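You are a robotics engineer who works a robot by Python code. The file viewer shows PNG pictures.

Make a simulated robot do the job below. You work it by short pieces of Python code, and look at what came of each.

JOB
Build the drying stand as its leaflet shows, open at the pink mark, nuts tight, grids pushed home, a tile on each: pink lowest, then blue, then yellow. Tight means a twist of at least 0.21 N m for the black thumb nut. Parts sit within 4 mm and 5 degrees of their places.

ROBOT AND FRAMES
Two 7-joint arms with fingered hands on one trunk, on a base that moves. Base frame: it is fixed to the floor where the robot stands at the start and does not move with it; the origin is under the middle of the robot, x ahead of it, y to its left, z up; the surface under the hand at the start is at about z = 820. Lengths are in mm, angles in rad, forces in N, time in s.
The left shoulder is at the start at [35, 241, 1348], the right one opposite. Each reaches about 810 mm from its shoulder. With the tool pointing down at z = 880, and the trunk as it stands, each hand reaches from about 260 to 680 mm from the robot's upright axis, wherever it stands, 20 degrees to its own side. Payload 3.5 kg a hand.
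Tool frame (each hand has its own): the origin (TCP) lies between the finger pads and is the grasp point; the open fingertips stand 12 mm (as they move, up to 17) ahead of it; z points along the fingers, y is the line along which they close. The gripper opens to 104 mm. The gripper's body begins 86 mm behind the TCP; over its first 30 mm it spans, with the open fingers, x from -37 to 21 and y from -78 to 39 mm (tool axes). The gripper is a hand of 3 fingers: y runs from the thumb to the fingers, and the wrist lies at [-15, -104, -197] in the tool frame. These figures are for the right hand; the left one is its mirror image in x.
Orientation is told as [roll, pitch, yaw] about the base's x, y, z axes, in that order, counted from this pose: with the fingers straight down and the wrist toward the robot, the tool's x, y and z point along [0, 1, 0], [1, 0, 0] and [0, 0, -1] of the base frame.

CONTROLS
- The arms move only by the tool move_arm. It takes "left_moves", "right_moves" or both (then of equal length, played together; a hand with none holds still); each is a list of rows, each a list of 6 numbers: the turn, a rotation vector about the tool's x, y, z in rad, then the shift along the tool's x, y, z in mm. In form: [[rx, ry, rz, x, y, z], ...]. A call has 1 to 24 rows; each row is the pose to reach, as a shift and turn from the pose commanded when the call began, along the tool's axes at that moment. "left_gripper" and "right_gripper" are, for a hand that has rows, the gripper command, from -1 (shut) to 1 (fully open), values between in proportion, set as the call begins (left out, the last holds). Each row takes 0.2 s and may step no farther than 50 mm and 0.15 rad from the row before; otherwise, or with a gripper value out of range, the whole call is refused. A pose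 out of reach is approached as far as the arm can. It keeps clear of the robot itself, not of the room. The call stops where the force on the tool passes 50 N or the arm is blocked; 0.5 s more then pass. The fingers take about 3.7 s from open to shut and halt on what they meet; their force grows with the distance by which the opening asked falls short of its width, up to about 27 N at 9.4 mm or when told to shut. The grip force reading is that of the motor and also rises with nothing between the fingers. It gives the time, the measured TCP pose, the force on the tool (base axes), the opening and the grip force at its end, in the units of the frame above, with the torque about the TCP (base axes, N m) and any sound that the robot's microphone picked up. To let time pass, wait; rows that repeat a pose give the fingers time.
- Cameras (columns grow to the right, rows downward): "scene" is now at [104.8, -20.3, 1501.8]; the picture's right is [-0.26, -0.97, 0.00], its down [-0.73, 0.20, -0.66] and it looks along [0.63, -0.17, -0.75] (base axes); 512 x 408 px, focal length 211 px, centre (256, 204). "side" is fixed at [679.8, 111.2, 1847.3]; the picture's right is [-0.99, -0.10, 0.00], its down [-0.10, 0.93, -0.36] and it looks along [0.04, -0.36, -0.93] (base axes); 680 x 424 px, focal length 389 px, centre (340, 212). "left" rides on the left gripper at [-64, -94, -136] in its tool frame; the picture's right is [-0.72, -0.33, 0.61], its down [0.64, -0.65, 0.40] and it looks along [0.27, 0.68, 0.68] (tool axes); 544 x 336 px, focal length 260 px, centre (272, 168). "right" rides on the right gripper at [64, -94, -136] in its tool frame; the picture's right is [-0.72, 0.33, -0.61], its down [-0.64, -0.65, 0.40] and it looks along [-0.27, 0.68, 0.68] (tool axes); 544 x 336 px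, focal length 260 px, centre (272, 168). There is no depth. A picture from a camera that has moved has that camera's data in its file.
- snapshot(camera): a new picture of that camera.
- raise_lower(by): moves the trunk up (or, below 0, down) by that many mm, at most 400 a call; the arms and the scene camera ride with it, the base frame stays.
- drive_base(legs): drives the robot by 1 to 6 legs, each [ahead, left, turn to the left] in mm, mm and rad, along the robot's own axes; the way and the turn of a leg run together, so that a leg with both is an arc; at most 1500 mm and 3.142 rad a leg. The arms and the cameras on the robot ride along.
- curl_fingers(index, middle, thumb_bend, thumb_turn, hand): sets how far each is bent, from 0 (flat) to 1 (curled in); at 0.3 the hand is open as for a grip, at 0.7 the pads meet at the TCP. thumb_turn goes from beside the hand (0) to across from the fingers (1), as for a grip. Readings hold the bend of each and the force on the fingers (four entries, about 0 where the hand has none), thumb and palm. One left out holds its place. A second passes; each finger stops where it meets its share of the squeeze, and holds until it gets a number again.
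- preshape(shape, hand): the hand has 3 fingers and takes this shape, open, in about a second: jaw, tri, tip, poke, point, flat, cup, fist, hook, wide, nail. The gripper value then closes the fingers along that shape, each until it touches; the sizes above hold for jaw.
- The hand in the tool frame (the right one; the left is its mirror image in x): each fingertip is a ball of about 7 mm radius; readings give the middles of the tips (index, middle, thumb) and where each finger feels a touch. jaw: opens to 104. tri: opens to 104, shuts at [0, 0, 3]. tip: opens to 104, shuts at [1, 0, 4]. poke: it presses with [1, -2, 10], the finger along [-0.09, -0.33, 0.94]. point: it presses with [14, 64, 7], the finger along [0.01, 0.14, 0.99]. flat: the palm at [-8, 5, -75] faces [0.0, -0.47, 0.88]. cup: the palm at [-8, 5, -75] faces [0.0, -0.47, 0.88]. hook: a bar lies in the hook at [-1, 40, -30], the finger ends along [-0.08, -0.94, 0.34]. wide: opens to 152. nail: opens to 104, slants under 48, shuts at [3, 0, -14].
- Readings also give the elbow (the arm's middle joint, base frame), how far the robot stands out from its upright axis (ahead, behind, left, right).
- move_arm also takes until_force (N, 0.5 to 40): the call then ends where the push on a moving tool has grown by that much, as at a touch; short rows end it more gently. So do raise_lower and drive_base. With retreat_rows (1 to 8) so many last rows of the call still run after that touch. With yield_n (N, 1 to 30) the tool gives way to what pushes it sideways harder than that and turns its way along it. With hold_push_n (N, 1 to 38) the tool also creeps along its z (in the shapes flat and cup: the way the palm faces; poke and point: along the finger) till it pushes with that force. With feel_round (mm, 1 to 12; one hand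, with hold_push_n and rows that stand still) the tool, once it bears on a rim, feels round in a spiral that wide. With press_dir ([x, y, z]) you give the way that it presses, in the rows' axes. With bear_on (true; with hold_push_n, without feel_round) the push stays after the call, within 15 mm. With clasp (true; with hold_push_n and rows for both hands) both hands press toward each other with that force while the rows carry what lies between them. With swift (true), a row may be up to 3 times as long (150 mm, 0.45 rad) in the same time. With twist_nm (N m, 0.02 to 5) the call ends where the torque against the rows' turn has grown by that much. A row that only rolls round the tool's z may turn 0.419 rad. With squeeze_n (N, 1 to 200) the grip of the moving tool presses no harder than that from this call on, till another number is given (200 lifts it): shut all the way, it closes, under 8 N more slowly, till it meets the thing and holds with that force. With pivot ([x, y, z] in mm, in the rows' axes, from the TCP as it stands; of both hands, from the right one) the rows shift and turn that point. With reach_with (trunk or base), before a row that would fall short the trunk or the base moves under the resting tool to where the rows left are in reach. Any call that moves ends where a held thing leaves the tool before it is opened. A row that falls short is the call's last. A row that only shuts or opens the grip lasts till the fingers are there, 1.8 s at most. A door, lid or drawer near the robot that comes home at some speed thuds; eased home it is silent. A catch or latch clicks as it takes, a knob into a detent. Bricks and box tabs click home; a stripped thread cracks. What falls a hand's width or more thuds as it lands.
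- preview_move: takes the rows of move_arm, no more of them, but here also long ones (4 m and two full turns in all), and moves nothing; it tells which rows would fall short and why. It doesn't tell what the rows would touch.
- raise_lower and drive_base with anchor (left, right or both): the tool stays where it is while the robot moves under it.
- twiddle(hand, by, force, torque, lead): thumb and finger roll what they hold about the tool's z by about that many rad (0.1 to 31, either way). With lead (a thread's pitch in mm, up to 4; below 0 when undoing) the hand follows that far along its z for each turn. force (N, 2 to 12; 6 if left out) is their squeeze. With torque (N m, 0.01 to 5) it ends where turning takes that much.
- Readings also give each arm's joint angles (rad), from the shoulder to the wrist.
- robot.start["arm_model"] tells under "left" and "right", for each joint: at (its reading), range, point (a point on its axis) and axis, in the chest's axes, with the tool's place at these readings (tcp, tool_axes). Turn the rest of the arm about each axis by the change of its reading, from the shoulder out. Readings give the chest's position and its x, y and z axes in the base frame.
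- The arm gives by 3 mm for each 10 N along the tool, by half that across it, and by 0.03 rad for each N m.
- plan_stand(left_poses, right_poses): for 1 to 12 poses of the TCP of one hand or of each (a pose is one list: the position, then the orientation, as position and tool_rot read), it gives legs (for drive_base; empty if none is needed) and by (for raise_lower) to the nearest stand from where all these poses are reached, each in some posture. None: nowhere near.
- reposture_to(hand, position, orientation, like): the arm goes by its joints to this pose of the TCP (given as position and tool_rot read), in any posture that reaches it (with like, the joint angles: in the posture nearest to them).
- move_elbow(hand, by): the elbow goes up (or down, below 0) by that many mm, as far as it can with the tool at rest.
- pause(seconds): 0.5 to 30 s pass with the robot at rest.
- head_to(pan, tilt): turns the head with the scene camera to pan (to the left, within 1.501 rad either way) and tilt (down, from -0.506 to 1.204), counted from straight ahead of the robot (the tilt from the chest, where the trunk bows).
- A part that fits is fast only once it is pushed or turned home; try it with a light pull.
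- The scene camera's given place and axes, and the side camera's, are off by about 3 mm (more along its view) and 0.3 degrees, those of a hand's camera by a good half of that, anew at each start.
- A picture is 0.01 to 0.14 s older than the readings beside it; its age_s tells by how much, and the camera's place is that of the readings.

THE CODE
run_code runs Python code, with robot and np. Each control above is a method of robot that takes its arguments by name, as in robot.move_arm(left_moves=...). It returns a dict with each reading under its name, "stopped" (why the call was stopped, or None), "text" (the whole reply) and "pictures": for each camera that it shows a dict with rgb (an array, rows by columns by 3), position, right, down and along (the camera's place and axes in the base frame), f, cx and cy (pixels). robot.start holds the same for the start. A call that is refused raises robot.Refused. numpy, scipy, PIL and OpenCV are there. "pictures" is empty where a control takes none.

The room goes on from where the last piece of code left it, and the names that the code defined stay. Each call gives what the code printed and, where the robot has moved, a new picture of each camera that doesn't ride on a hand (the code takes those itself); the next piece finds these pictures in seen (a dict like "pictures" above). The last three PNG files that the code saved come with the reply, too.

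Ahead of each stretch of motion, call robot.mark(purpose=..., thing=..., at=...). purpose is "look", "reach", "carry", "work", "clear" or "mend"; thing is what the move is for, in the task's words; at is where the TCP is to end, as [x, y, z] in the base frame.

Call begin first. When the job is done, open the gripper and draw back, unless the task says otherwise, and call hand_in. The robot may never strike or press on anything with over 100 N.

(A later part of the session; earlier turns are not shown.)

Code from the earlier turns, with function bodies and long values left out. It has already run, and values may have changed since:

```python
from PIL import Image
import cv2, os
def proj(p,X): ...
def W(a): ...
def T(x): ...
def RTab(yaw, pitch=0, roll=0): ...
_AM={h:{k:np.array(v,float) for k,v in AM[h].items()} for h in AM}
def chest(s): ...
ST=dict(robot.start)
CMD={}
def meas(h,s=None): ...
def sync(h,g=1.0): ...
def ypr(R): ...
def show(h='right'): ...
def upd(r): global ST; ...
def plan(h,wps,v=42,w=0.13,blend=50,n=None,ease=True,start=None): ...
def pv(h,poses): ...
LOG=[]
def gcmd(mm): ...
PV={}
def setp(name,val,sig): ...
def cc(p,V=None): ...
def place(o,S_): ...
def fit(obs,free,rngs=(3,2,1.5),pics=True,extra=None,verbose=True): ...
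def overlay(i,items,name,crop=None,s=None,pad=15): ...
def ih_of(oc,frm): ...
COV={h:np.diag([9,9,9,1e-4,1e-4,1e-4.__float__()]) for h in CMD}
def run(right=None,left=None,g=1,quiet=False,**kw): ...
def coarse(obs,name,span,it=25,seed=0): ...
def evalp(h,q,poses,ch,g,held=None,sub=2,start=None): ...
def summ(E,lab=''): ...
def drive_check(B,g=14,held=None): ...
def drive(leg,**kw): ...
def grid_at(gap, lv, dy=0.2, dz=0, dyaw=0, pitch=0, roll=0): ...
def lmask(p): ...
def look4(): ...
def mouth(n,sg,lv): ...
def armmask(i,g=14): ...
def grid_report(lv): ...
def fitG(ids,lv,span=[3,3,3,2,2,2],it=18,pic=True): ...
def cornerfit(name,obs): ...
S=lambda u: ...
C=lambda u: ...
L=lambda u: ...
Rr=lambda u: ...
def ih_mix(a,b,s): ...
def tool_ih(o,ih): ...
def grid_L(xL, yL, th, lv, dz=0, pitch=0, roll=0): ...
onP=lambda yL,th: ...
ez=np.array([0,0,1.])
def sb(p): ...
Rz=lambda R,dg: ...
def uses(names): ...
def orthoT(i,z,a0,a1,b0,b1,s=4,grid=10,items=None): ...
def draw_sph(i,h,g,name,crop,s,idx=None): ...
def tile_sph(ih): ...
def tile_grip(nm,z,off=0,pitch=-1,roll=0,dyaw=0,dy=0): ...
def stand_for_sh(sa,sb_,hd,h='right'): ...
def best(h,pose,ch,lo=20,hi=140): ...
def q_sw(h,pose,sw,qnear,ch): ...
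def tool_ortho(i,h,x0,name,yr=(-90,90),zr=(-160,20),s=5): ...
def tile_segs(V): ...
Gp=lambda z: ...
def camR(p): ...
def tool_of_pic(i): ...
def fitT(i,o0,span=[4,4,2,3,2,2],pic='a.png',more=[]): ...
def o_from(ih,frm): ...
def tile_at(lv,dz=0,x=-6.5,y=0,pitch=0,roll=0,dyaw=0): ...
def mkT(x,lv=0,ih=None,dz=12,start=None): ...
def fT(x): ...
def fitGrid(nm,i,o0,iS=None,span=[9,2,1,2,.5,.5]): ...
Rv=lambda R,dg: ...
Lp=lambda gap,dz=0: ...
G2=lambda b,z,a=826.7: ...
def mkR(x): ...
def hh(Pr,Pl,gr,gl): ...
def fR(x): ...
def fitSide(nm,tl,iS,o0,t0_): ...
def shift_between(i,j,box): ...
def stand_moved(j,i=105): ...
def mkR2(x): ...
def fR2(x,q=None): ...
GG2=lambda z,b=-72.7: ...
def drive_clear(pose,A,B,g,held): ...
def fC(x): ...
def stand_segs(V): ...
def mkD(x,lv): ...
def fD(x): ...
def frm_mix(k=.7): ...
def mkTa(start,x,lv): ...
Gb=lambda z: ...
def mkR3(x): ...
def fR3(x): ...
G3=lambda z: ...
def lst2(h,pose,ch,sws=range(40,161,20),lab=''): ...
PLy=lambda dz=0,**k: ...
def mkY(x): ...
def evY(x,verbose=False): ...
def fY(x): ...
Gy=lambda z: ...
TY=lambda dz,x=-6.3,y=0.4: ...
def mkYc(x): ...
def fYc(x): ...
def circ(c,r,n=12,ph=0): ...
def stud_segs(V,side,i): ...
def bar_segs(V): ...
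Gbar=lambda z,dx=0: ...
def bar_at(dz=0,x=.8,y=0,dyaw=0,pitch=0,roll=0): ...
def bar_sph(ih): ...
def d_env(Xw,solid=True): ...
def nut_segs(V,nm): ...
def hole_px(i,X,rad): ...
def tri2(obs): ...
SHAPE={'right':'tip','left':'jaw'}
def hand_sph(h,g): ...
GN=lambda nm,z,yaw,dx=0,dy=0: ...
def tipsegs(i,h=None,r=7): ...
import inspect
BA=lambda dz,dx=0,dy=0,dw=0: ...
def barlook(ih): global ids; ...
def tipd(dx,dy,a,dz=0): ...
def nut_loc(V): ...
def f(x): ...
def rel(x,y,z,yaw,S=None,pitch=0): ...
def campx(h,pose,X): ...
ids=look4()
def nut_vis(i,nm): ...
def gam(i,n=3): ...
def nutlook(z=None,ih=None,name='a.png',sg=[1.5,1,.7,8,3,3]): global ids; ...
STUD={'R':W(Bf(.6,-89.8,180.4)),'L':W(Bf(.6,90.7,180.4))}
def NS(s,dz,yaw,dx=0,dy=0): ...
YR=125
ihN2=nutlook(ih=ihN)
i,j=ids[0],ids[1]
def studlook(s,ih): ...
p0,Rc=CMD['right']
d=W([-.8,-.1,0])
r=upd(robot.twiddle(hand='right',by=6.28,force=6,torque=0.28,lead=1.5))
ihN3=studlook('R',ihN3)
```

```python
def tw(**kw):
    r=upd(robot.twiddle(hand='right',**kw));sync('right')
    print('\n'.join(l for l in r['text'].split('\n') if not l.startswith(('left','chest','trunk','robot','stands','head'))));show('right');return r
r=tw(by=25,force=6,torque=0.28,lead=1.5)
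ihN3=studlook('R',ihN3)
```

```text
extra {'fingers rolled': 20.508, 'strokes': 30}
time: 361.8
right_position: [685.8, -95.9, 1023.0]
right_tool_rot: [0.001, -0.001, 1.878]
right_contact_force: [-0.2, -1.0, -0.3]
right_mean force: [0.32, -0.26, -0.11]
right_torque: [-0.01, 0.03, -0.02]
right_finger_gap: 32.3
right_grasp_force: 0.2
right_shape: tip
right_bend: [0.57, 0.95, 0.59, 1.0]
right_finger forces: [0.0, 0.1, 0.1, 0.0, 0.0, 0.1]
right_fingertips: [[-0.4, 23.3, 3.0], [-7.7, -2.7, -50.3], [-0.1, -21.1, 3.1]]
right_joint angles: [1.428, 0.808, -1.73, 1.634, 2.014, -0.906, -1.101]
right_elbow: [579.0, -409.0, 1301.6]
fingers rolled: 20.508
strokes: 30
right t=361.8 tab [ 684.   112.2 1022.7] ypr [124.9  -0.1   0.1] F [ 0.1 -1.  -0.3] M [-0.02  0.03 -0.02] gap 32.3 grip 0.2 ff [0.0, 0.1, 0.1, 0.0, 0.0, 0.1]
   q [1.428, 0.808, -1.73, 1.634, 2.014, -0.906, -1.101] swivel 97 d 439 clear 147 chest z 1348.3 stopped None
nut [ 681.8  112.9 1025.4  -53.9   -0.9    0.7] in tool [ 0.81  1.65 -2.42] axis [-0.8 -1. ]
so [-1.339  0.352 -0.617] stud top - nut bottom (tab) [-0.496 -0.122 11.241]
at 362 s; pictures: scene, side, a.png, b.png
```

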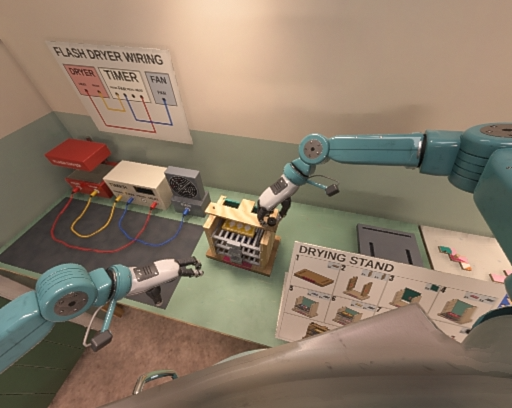

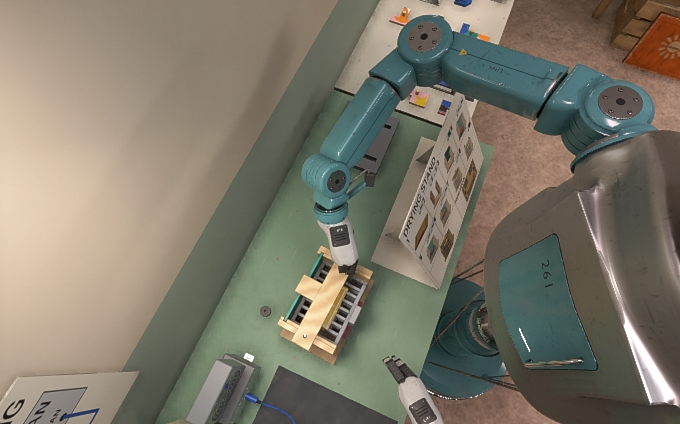

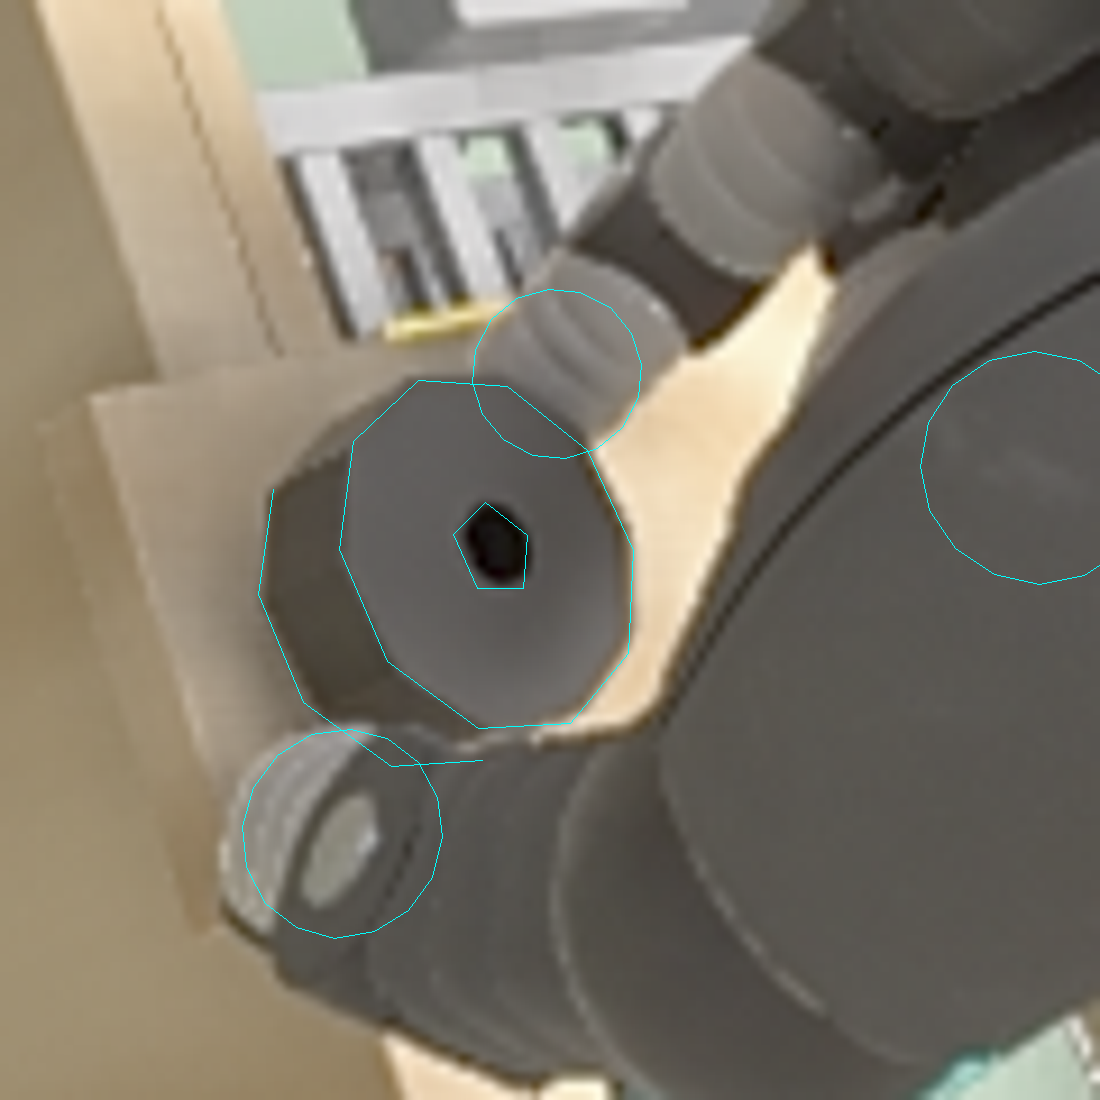

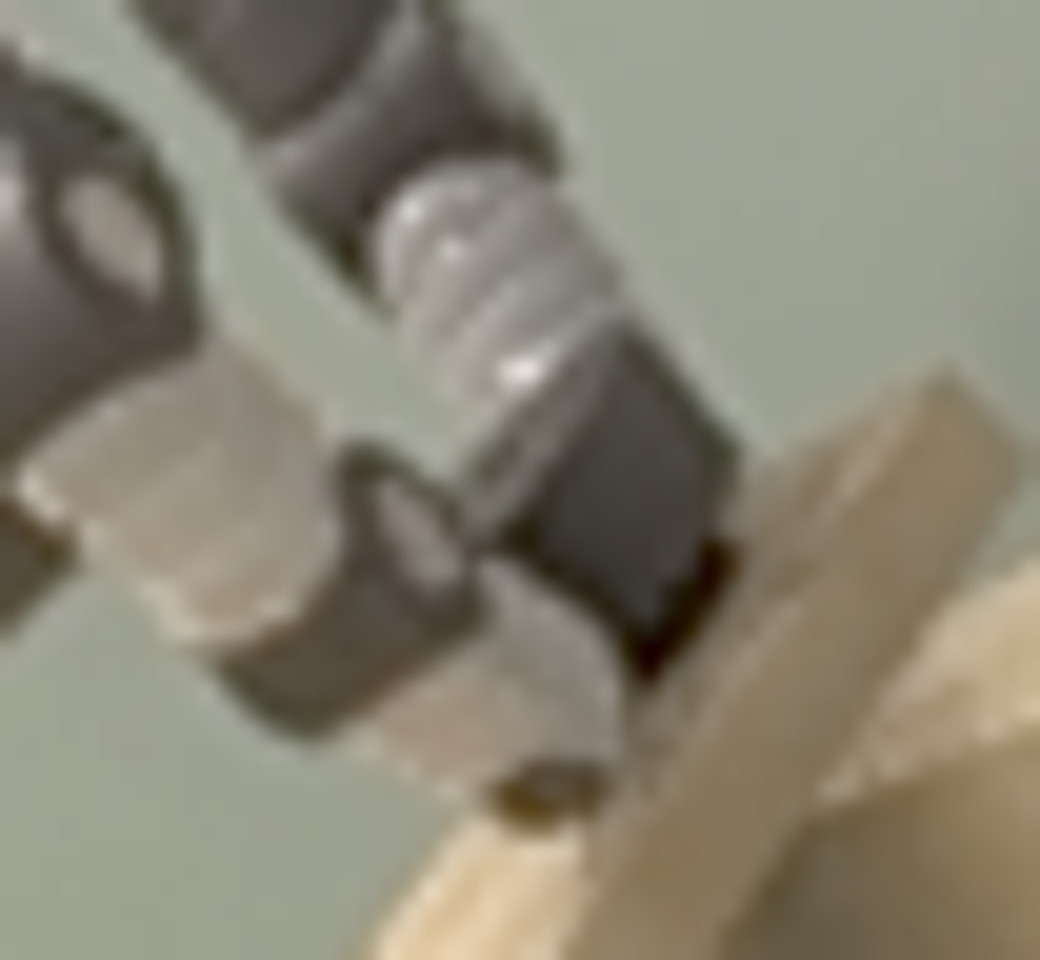

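```python
sides=[k for k in range(311,len(LOG)) if LOG[k]['cam']=='side'];lefts=[k for k in range(338,len(LOG)) if LOG[k]['cam']=='left'];scs=[k for k in range(338,len(LOG)) if LOG[k]['cam']=='scene'];print(sides,lefts,scs)
def two(a,b,crop,s,name):
    w,h=crop[2]-crop[0],crop[3]-crop[1];im=Image.new('RGB',(2*w*s,h*s))
    for n,k in enumerate((a,b)): im.paste(Image.fromarray(LOG[k].get('raw',LOG[k]['rgb'])).crop(crop).resize((w*s,h*s),Image.BICUBIC),(n*w*s,0))
    im.save(name)
two(sides[-3],sides[-1],(270,235,390,370),6,'a.png');two(lefts[-3],lefts[-1],(170,30,350,210),4,'b.png');two(scs[-3],scs[-1],(195,185,290,285),7,'c.png')
```

```text
[314, 321, 325, 329, 333, 337, 341, 345, 349, 353, 357, 361, 365] [339, 343, 347, 351, 355, 359, 363] [340, 344, 348, 352, 356, 360, 364]
at 362 s; pictures: a.png, b.png, c.png
```

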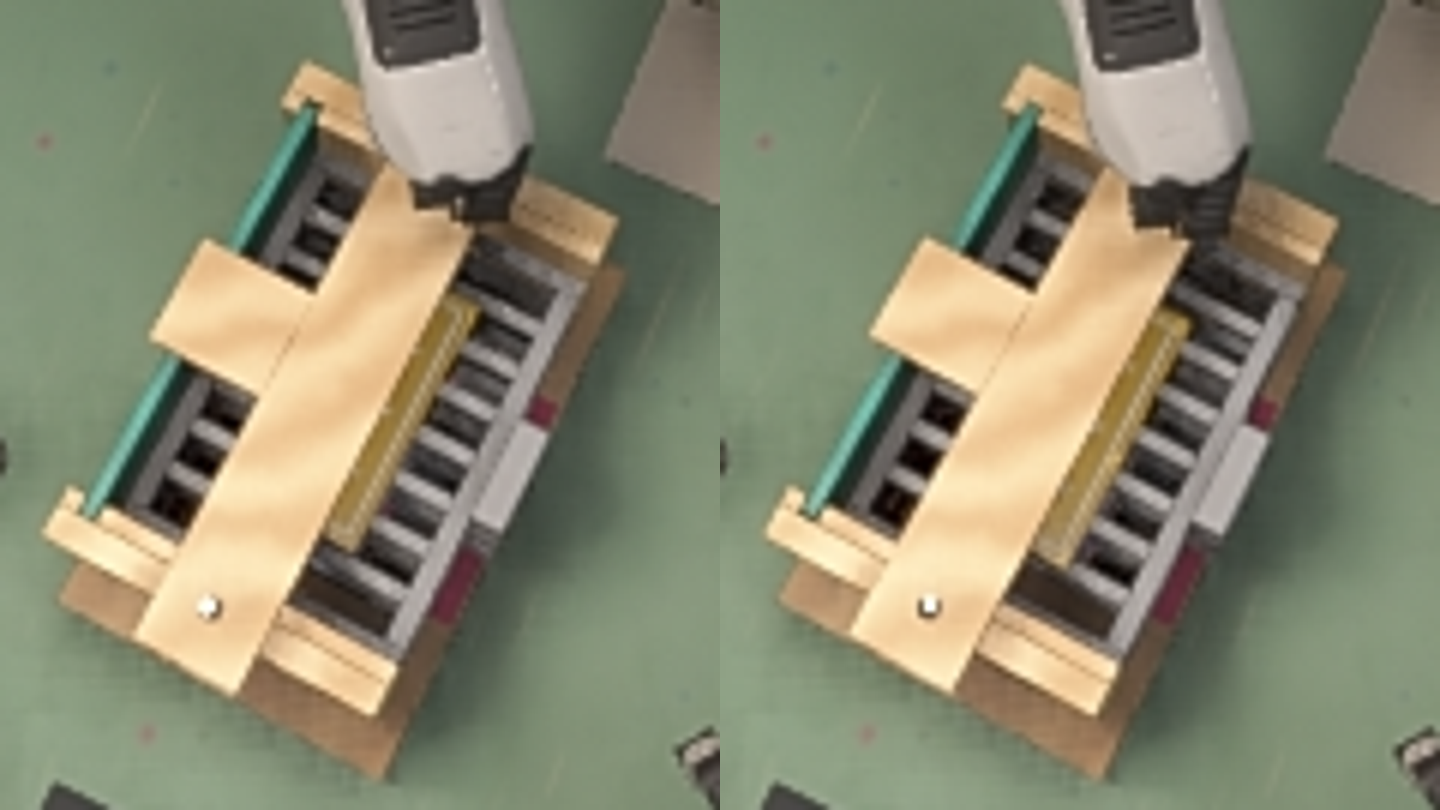

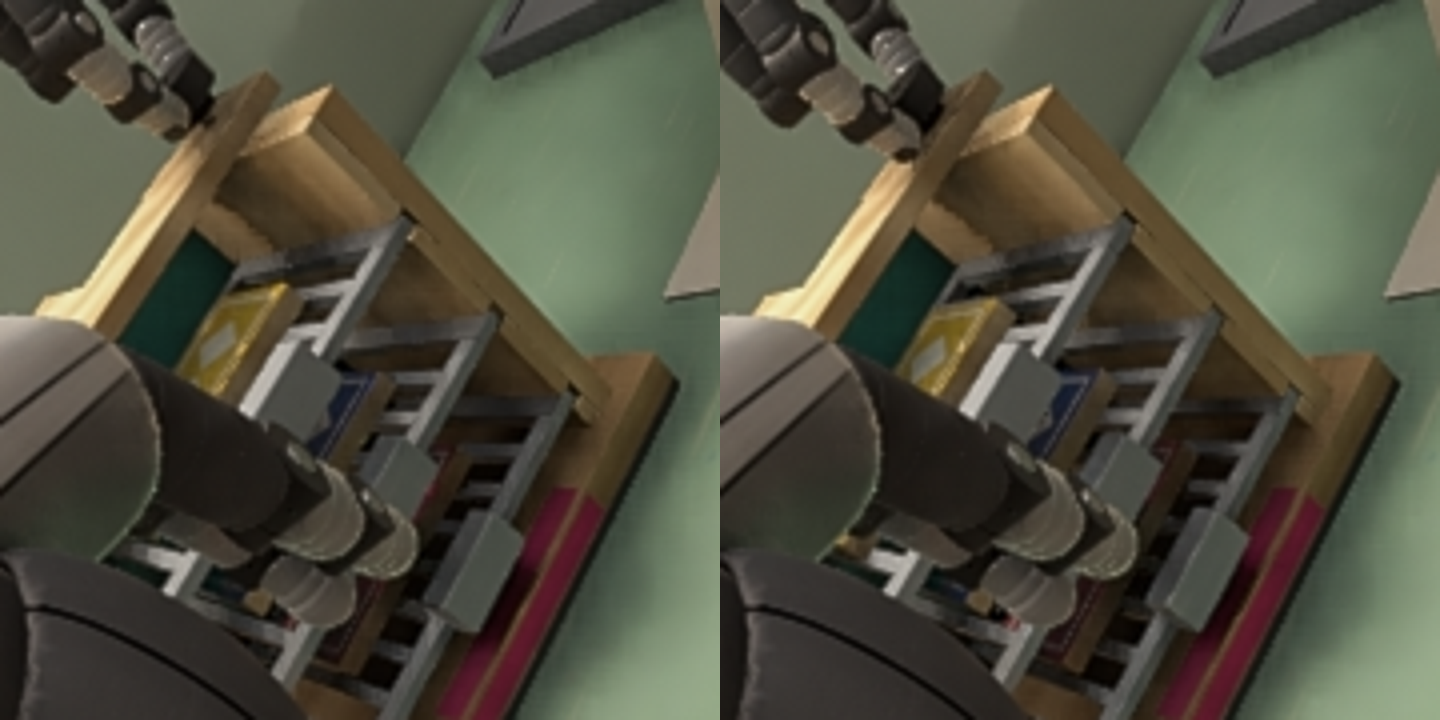

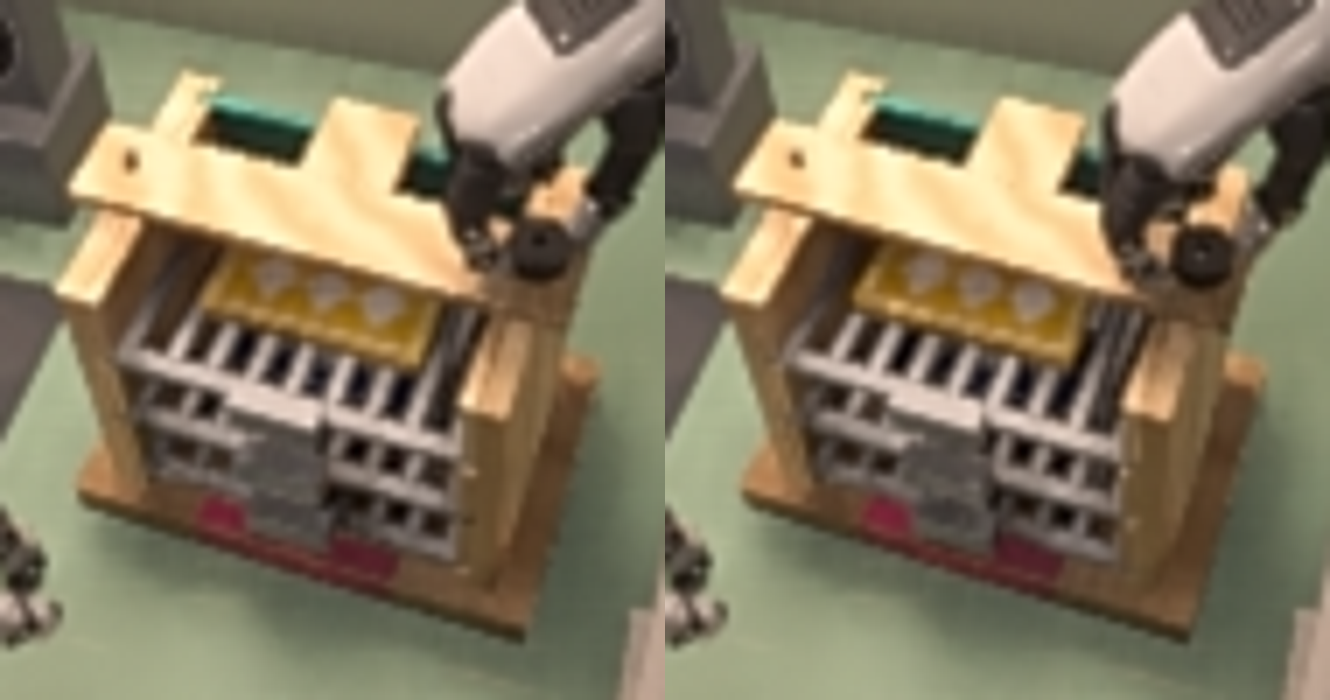

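```python
p0,Rc=CMD['right']
run(right=[(p0+Rc@[.4,1.2,-.9],Rc)],g=0)
r=tw(by=12,force=6,torque=0.28,lead=1.2)
print(r['stopped'])
ihN3=studlook('R',(np.array([.6,.3,-1.4]),ihN3[1]))
two(365,ids[3],(270,235,390,370),6,'c.png')
```

```text
right t=362.4 tab [ 682.9  112.4 1022.6] ypr [124.9  -0.1   0. ] F [0.1 1.4 0.2] M [ 0.05 -0.   -0.05] gap 34.2 grip 0.1 ff [0.0, 0.1, 0.0, 0.0, 0.0, 0.0]
   q [1.428, 0.806, -1.731, 1.637, 2.011, -0.902, -1.096] swivel 97 d 439 clear 146 chest z 1348.3 stopped None
  extra {'fingers rolled': 4.294, 'strokes': 7}
time: 412.8
right_position: [667.5, -96.9, 1022.4]
right_tool_rot: [0.002, -0.009, 1.734]
right_contact_force: [-0.3, 0.2, -0.2]
right_mean force: [-0.42, -0.46, 0.38]
right_torque: [0.01, -0.01, -0.02]
right_finger_gap: 37.8
right_grasp_force: 0.1
right_shape: tip
right_bend: [0.56, 0.93, 0.55, 1.0]
right_finger forces: [0.1, 0.0, 0.0, 0.0, 0.0, 0.0]
right_fingertips: [[0.2, 24.7, 3.6], [-9.0, -3.7, -47.3], [-0.3, -27.1, 2.6]]
right_joint angles: [1.086, 0.871, -1.297, 1.787, 1.67, -1.009, -0.798]
right_elbow: [548.8, -430.6, 1249.6]
fingers rolled: 4.294
strokes: 7
stopped: it turns too hard, or the strokes slip, at about 0.14 N m
right t=412.8 tab [ 666.9  106.4 1022.2] ypr [116.7  -0.5   0.1] F [-0.3  0.1 -0.2] M [ 0.01 -0.01 -0.02] gap 37.8 grip 0.1 ff [0.1, 0.0, 0.0, 0.0, 0.0, 0.0]
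   q [1.086, 0.871, -1.297, 1.787, 1.67, -1.009, -0.798] swivel 81 d 409 clear 98 chest z 1348.3 stopped it turns too hard, or the strokes slip, at about 0.14 N m
it turns too hard, or the strokes slip, at about 0.14 N m
nut [ 664.1  105.9 1024.5  -62.     0.1    4. ] in tool [ 1.61 -0.03 -1.5 ] axis [-4.1 -0.4]
so [-0.966  0.858 -0.477] stud top - nut bottom (tab) [16.89   6.695 12.287]
at 413 s; pictures: scene, side, a.png, b.png, c.png
```

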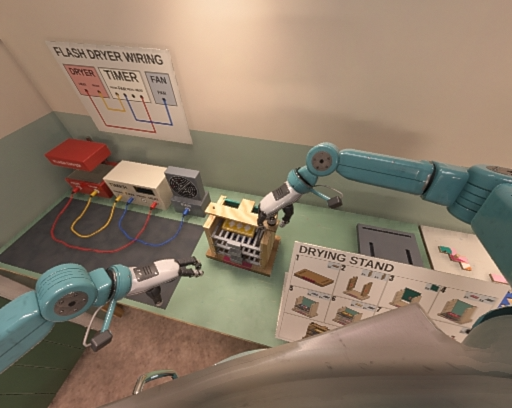

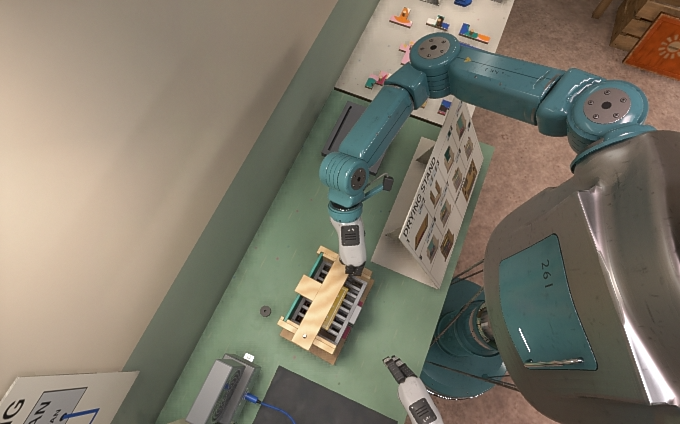

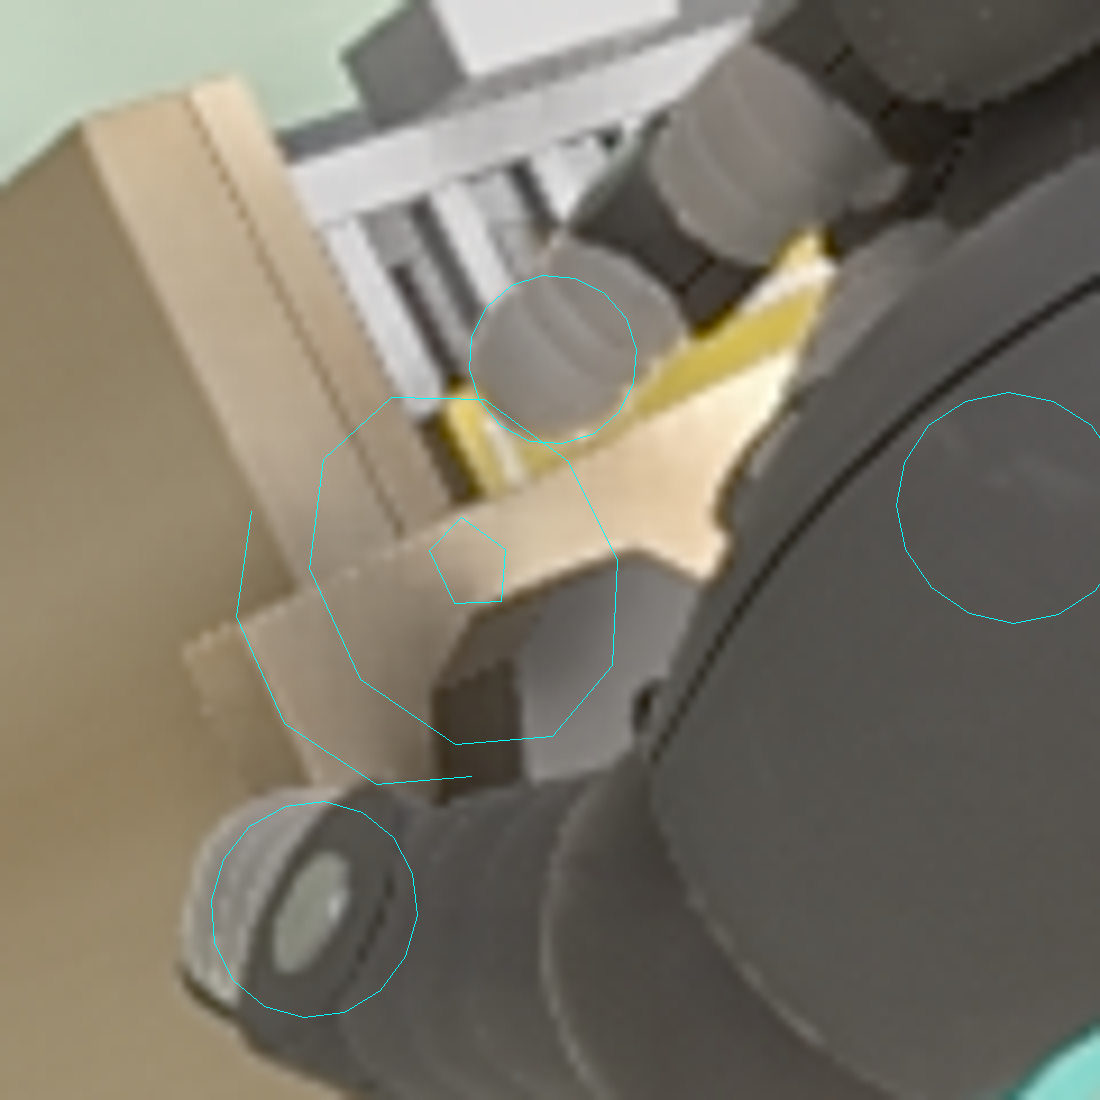

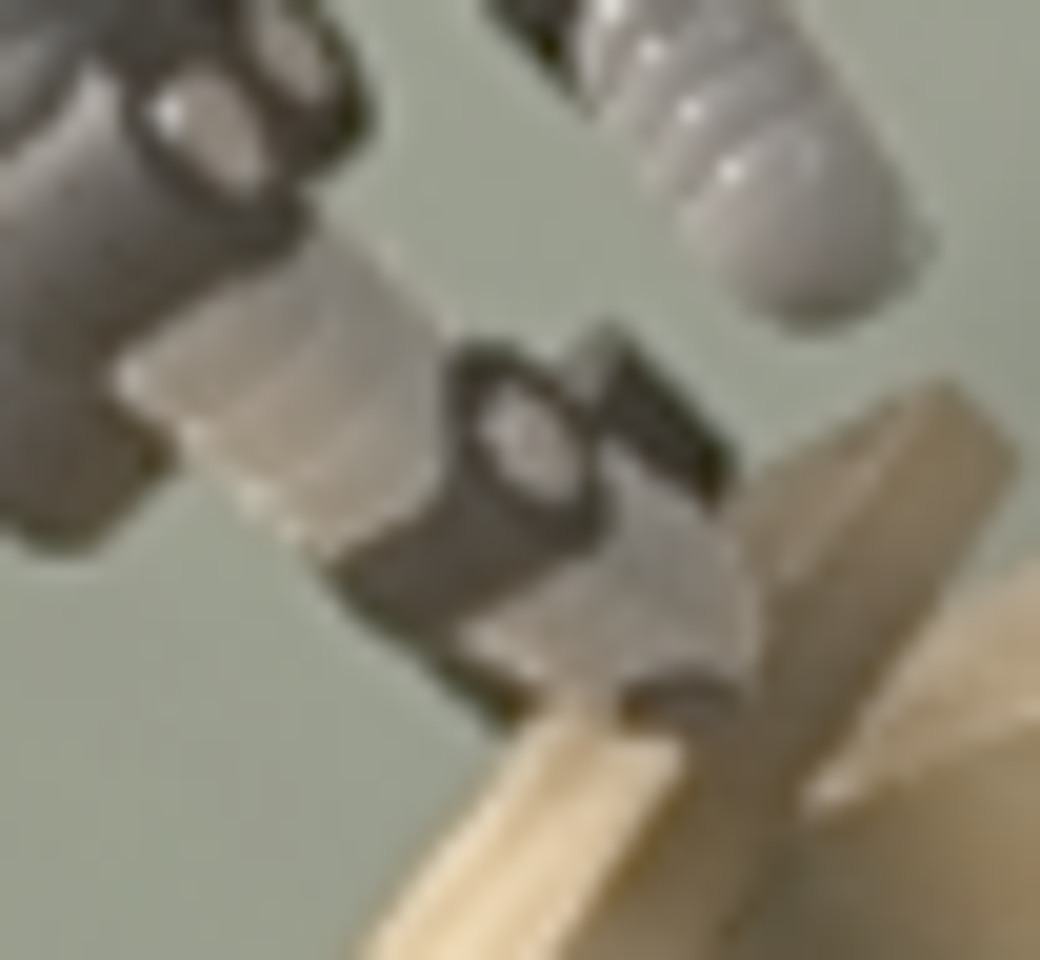

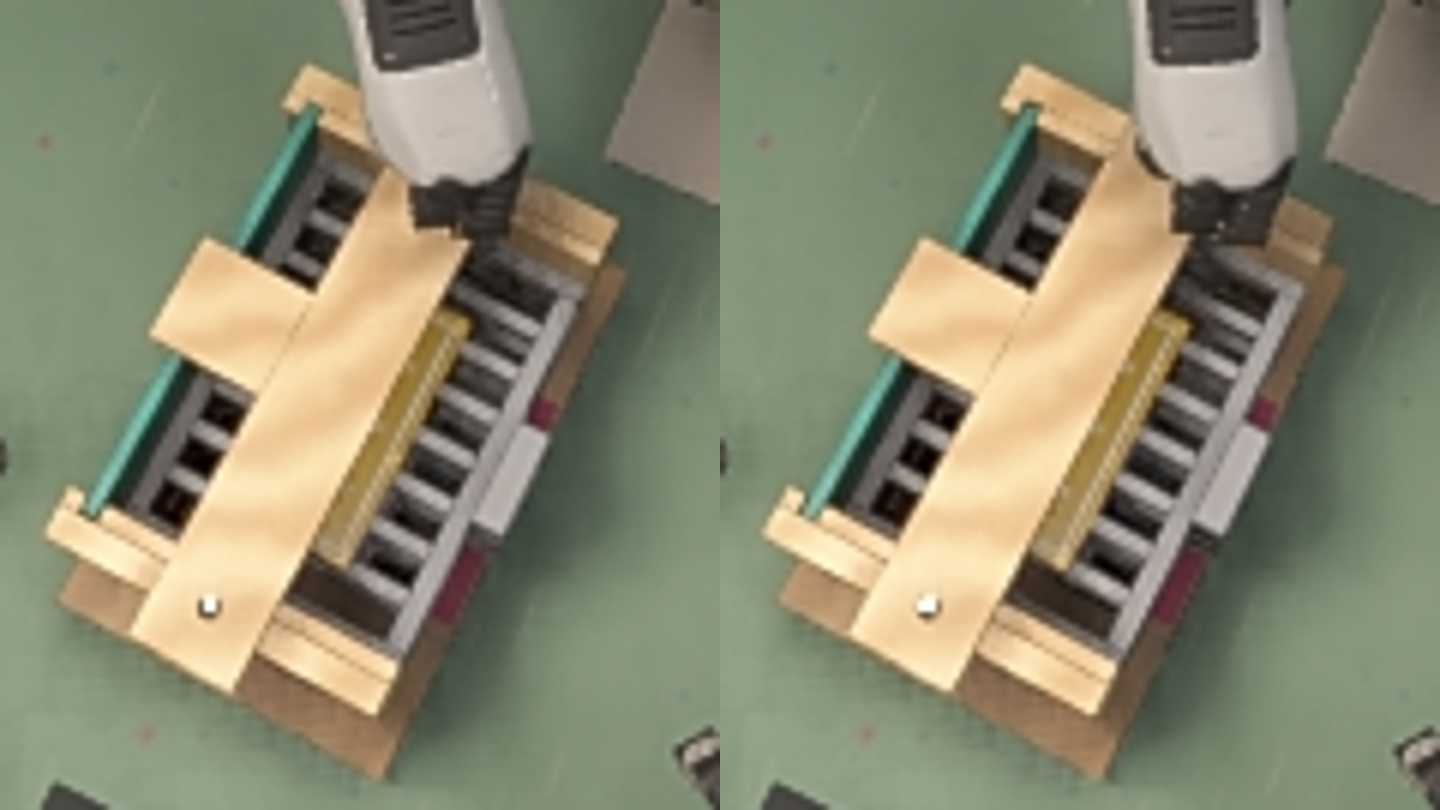

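```python
i=ids[0]
A=LOG[345]['rgb'].astype(int);B=LOG[ids[3]]['rgb'].astype(int);Image.fromarray(np.clip(128+2*(B-A),0,255).astype(np.uint8)).crop((240,90,500,380)).resize((1040,1160),Image.BICUBIC).save('b.png')
setp('NH',[681.6,112.8,1024.8,-50,0,0],[1.5,1.5,.5,20,.3,.3])
m=np.zeros((336,544),np.uint8);cv2.fillPoly(m,[(np.array([(150,780),(620,765),(700,540),(850,250),(1100,250),(1100,1100),(150,1100)])/9.167+[210,155]).astype(np.int32)],1);LOG[i]['mask']=m
coarse([(i,'NH',list(range(10)))],'NH',[1.5,1.5,.3,18,.1,.1],it=10);fit([(i,'NH',nut_vis(i,'NH'))],['NH'],rngs=(2,1.5,1),pics=False)
overlay(i,[('NH',nut_vis(i,'NH')),tipsegs(i)],'a.png',crop=(210,155,330,275));print('flats',PV['NH'][3]%36+np.arange(10)*36,ih_of(PV['NH'],tool_of_pic(i))[0])
ch=chest(ST);qR=np.array(ST['right_joint angles']);print(_AM['right']['range'])
P=[NS('R',6,y) for y in (125,135,145,155,165,175)];E=evalp('right',qR,P,ch,40);summ(E);print(np.round(E['q'][1::2],2),np.round(E['cl'][1::2]),np.round(E['sw'][1::2]));pv('right',P)
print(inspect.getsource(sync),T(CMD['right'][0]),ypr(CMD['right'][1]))
```

```text
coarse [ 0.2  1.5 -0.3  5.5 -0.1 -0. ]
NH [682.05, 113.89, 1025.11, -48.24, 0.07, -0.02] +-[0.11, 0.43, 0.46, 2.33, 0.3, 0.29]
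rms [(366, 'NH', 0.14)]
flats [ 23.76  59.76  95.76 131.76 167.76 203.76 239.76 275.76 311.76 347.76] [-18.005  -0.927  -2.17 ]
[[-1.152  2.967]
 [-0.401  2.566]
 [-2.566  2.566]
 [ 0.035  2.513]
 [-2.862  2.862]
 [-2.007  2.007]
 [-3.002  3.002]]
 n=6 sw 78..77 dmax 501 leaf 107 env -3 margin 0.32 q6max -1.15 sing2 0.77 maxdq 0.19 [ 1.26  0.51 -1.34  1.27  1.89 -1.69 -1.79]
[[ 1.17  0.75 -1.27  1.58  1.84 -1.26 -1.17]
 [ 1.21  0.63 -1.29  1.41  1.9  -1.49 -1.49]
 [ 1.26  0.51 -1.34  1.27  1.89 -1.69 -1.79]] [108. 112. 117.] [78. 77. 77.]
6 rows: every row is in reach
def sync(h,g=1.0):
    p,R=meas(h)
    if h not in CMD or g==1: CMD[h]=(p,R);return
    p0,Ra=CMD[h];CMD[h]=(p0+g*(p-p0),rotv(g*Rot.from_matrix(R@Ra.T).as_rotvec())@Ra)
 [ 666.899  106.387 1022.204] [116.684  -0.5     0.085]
at 413 s; pictures: scene, side, b.png, a.png
```

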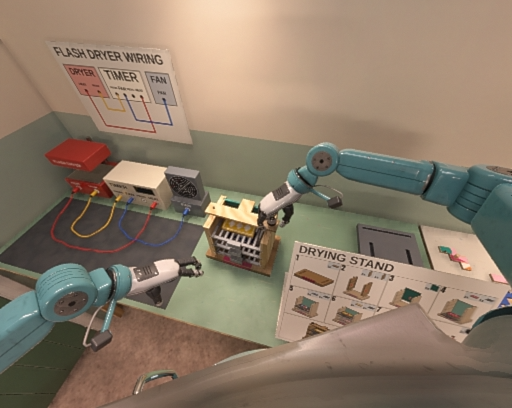

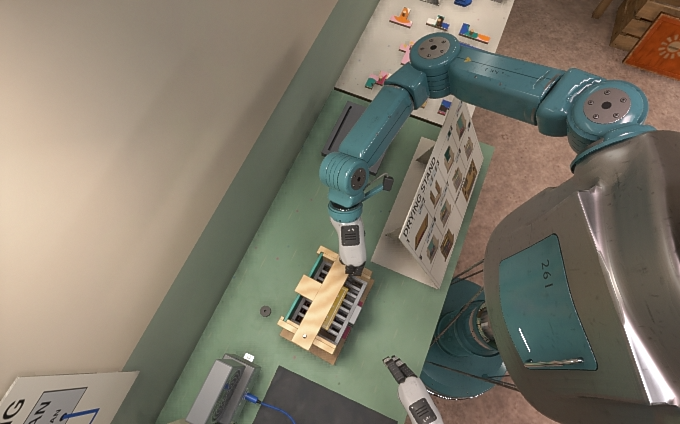

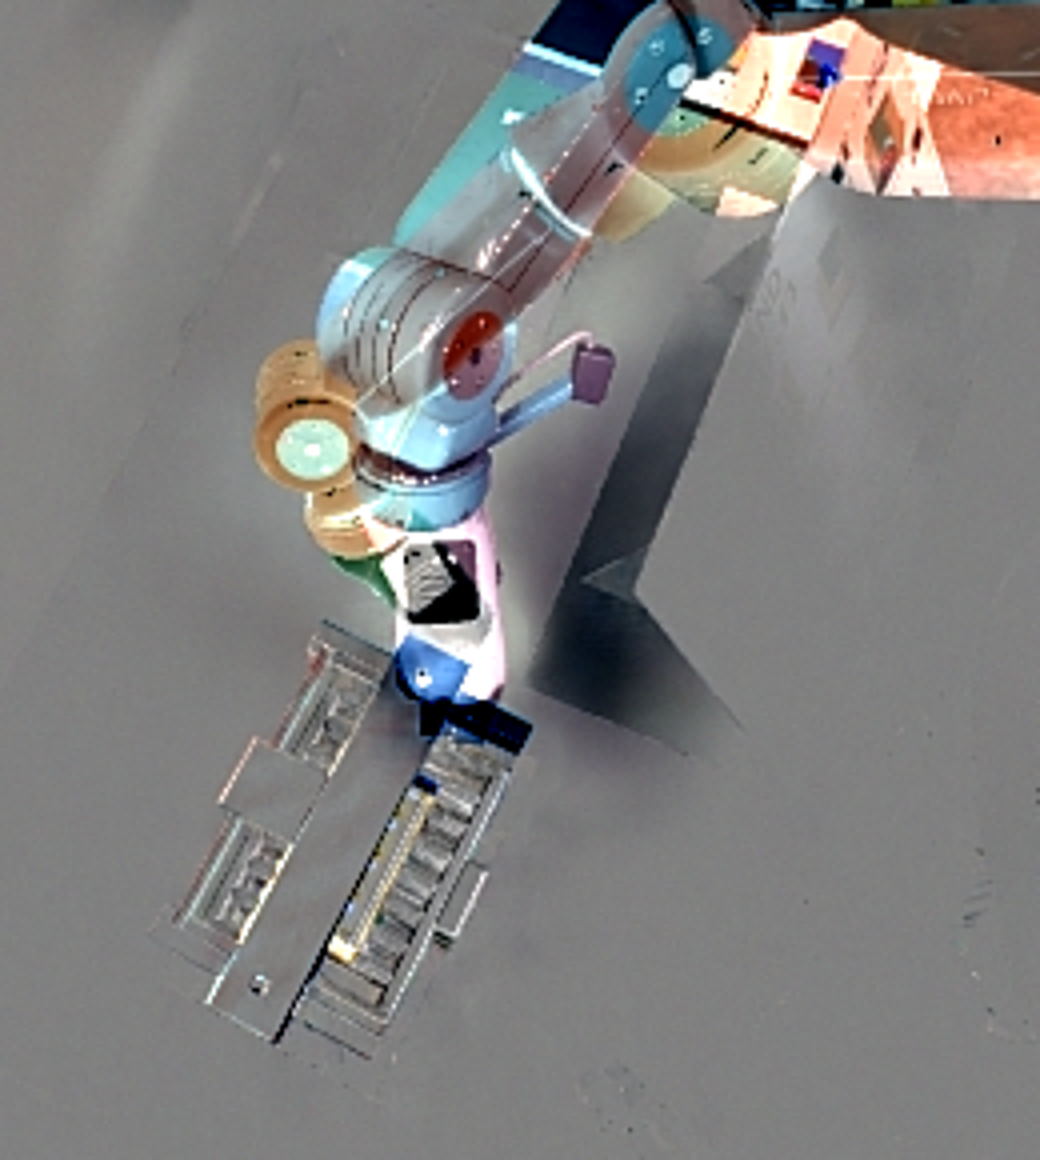

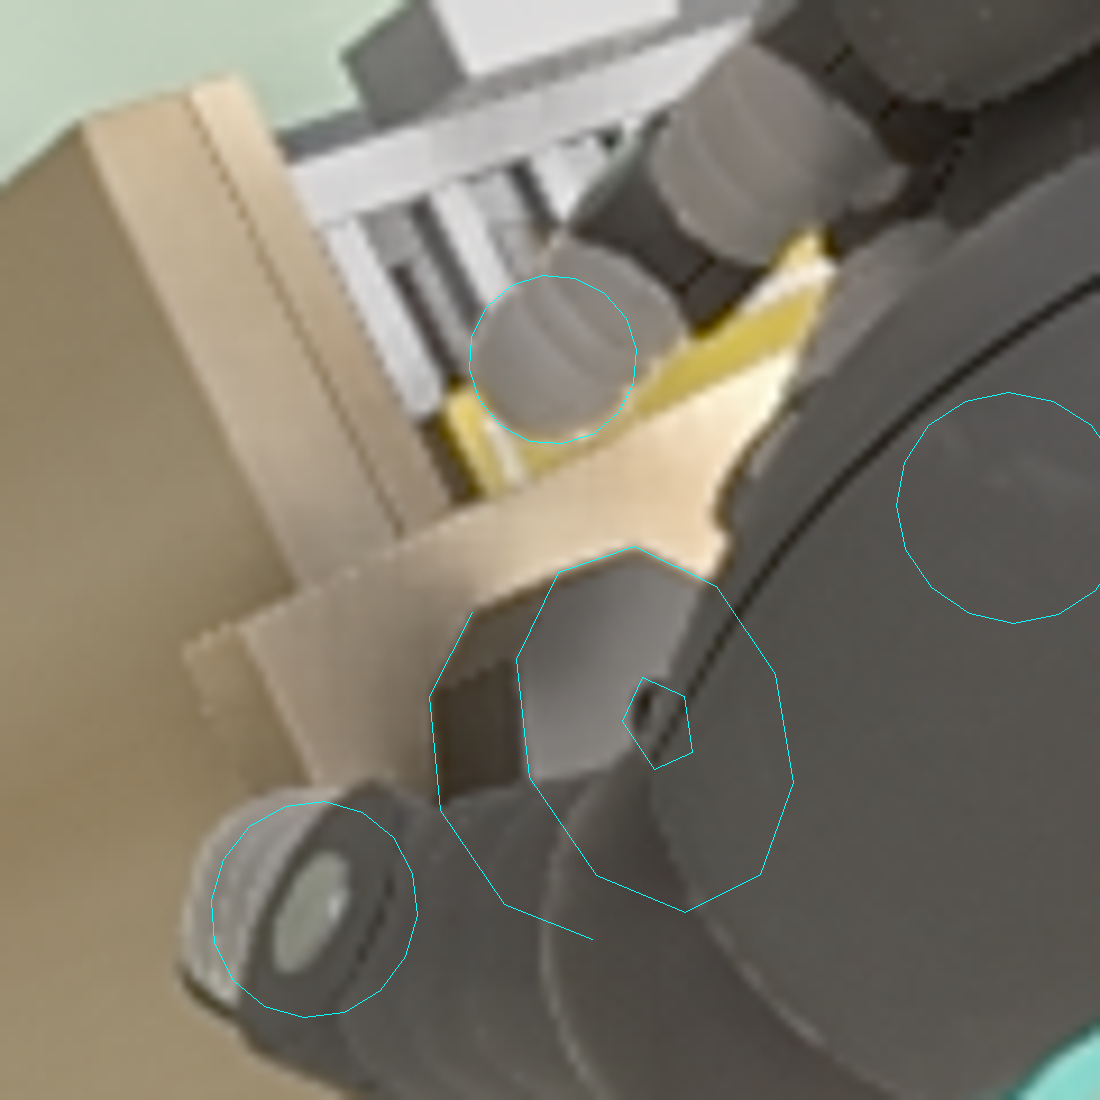

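```python
NC={'R':W([682.7,113.0,1025.0])}
def NJ(s,dz,yaw,off=(-2.3,.2)):
    R=RTab(yaw,-.2);return (NC[s]+ez*(dz-1.3)-R@[off[0],off[1],0],R)
robot.mark(purpose='mend',thing='black thumb nut',at=[round(float(x)) for x in NJ('R',0,148)[0]])
COV['right']=np.diag([2,2,2,6e-6,6e-6,1e-5])
p0,Rc=CMD['right']
run(right=plan('right',[(p0+ez*16,Rc),NJ('R',22,148)],v=12,w=.11,blend=10))
r=upd(robot.preshape(shape='jaw',hand='right'));SHAPE['right']='jaw';show('right');print(r['right_fingertips'])
r=run(right=[NJ('R',z,148) for z in (21,20,18.5,17,15.5,14,12,10,8,6,4.5,3.5)],right_gripper=gcmd(40));print(r['right_fingertips'])
def nutfit(s,yaw,name='a.png'):
    global ids
    ids=look4();i=ids[0];gam(i);frm=tool_of_pic(i);sg=1 if s=='L' else -1
    setp('so',[0,0,0],[2,2,1]);m=np.zeros((336,544),np.uint8);q=cc(LOG[i])
    cv2.fillPoly(m,[proj(q,place(PV['bf'],[[-25,120*sg,0],[-25,0,0],[27,0,0],[27,120*sg,0]])).astype(np.int32)],1);LOG[i]['mask']=m
    fit([(i,'s%so'%s,[0,1,2,3])],['so'],rngs=(3,2,1.5,1),pics=False,verbose=False)
    m=np.zeros((336,544),np.uint8);cv2.fillPoly(m,[(np.array([(150,740),(620,700),(700,540),(850,250),(1100,250),(1100,1100),(150,1100)])/9.167+[210,155]).astype(np.int32)],1);LOG[i]['mask']=m
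    setp('NH',[*(T(NC[s])+PV['so']),yaw,0,0],[2,2,.4,20,.3,.3])
    coarse([(i,'NH',nut_vis(i,'NH'))],'NH',[2,2,.2,18,.1,.1],it=10);fit([(i,'NH',nut_vis(i,'NH'))],['NH'],rngs=(2,1.5,1),pics=False,verbose=False)
    overlay(i,[('NH',nut_vis(i,'NH')),tipsegs(i)],name,crop=(210,155,330,275));t=ih_of(PV['NH'],frm)[0]
    print('so',np.round(PV['so'],1),'nut',np.round(PV['NH'],1),'flats at',round(PV['NH'][3]%36,1),'in tool',np.round(t,2));return t
t=nutfit('R',-48.2)
```

```text
right t=414.7 tab [ 681.   112.3 1044.9] ypr [147.9  -0.3   0.4] F [ 0.4 -0.9  0. ] M [-0.01 -0.03 -0.02] gap 37.8 grip 0.1 ff [0.0, 0.1, 0.1, 0.0, 0.0, 0.0]
   q [1.185, 0.67, -1.26, 1.471, 1.876, -1.431, -1.372] swivel 76 d 469 clear 108 chest z 1348.3 stopped None
right t=415.6 tab [ 680.9  111.8 1044.7] ypr [147.8  -0.2   0.4] F [-0.5  0.9  0.3] M [0.   0.05 0.  ] gap 101.4 grip 0.0 ff [0.0, 0.1, 0.1, 0.0, 0.0, 0.0]
   q [1.185, 0.672, -1.262, 1.473, 1.876, -1.429, -1.37] swivel 76 d 469 clear 108 chest z 1348.3 stopped None
[[6.1, 58.2, 2.5], [-10.7, 52.4, 5.0], [0.8, -59.2, 1.8]]
  off by [-0.16  -2.558  1.462]
right t=418.5 tab [ 681.5  108.4 1028.7] ypr [147.8  -0.2   0.5] F [-0.9  1.   0.2] M [ 0.01 -0.01  0.02] gap 39.9 grip 0.0 ff [0.0, 0.0, 0.0, 0.0, 0.0, 0.1]
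   q [1.155, 0.668, -1.265, 1.452, 1.859, -1.414, -1.4] swivel 76 d 472 clear 101 chest z 1348.3 stopped None
[[5.9, 26.6, 3.4], [-12.2, 26.9, 4.0], [-0.1, -27.7, 3.3]]
coarse [-0.7  0.5  0.1 -0.3 -0.1  0. ]
so [-0.7 -0.2 -0.4] nut [ 681.5  112.8 1025.   -48.5    0.2    0.1] flats at 23.5 in tool [-4.11  1.93  3.79]
at 419 s; pictures: scene, side, a.png
```

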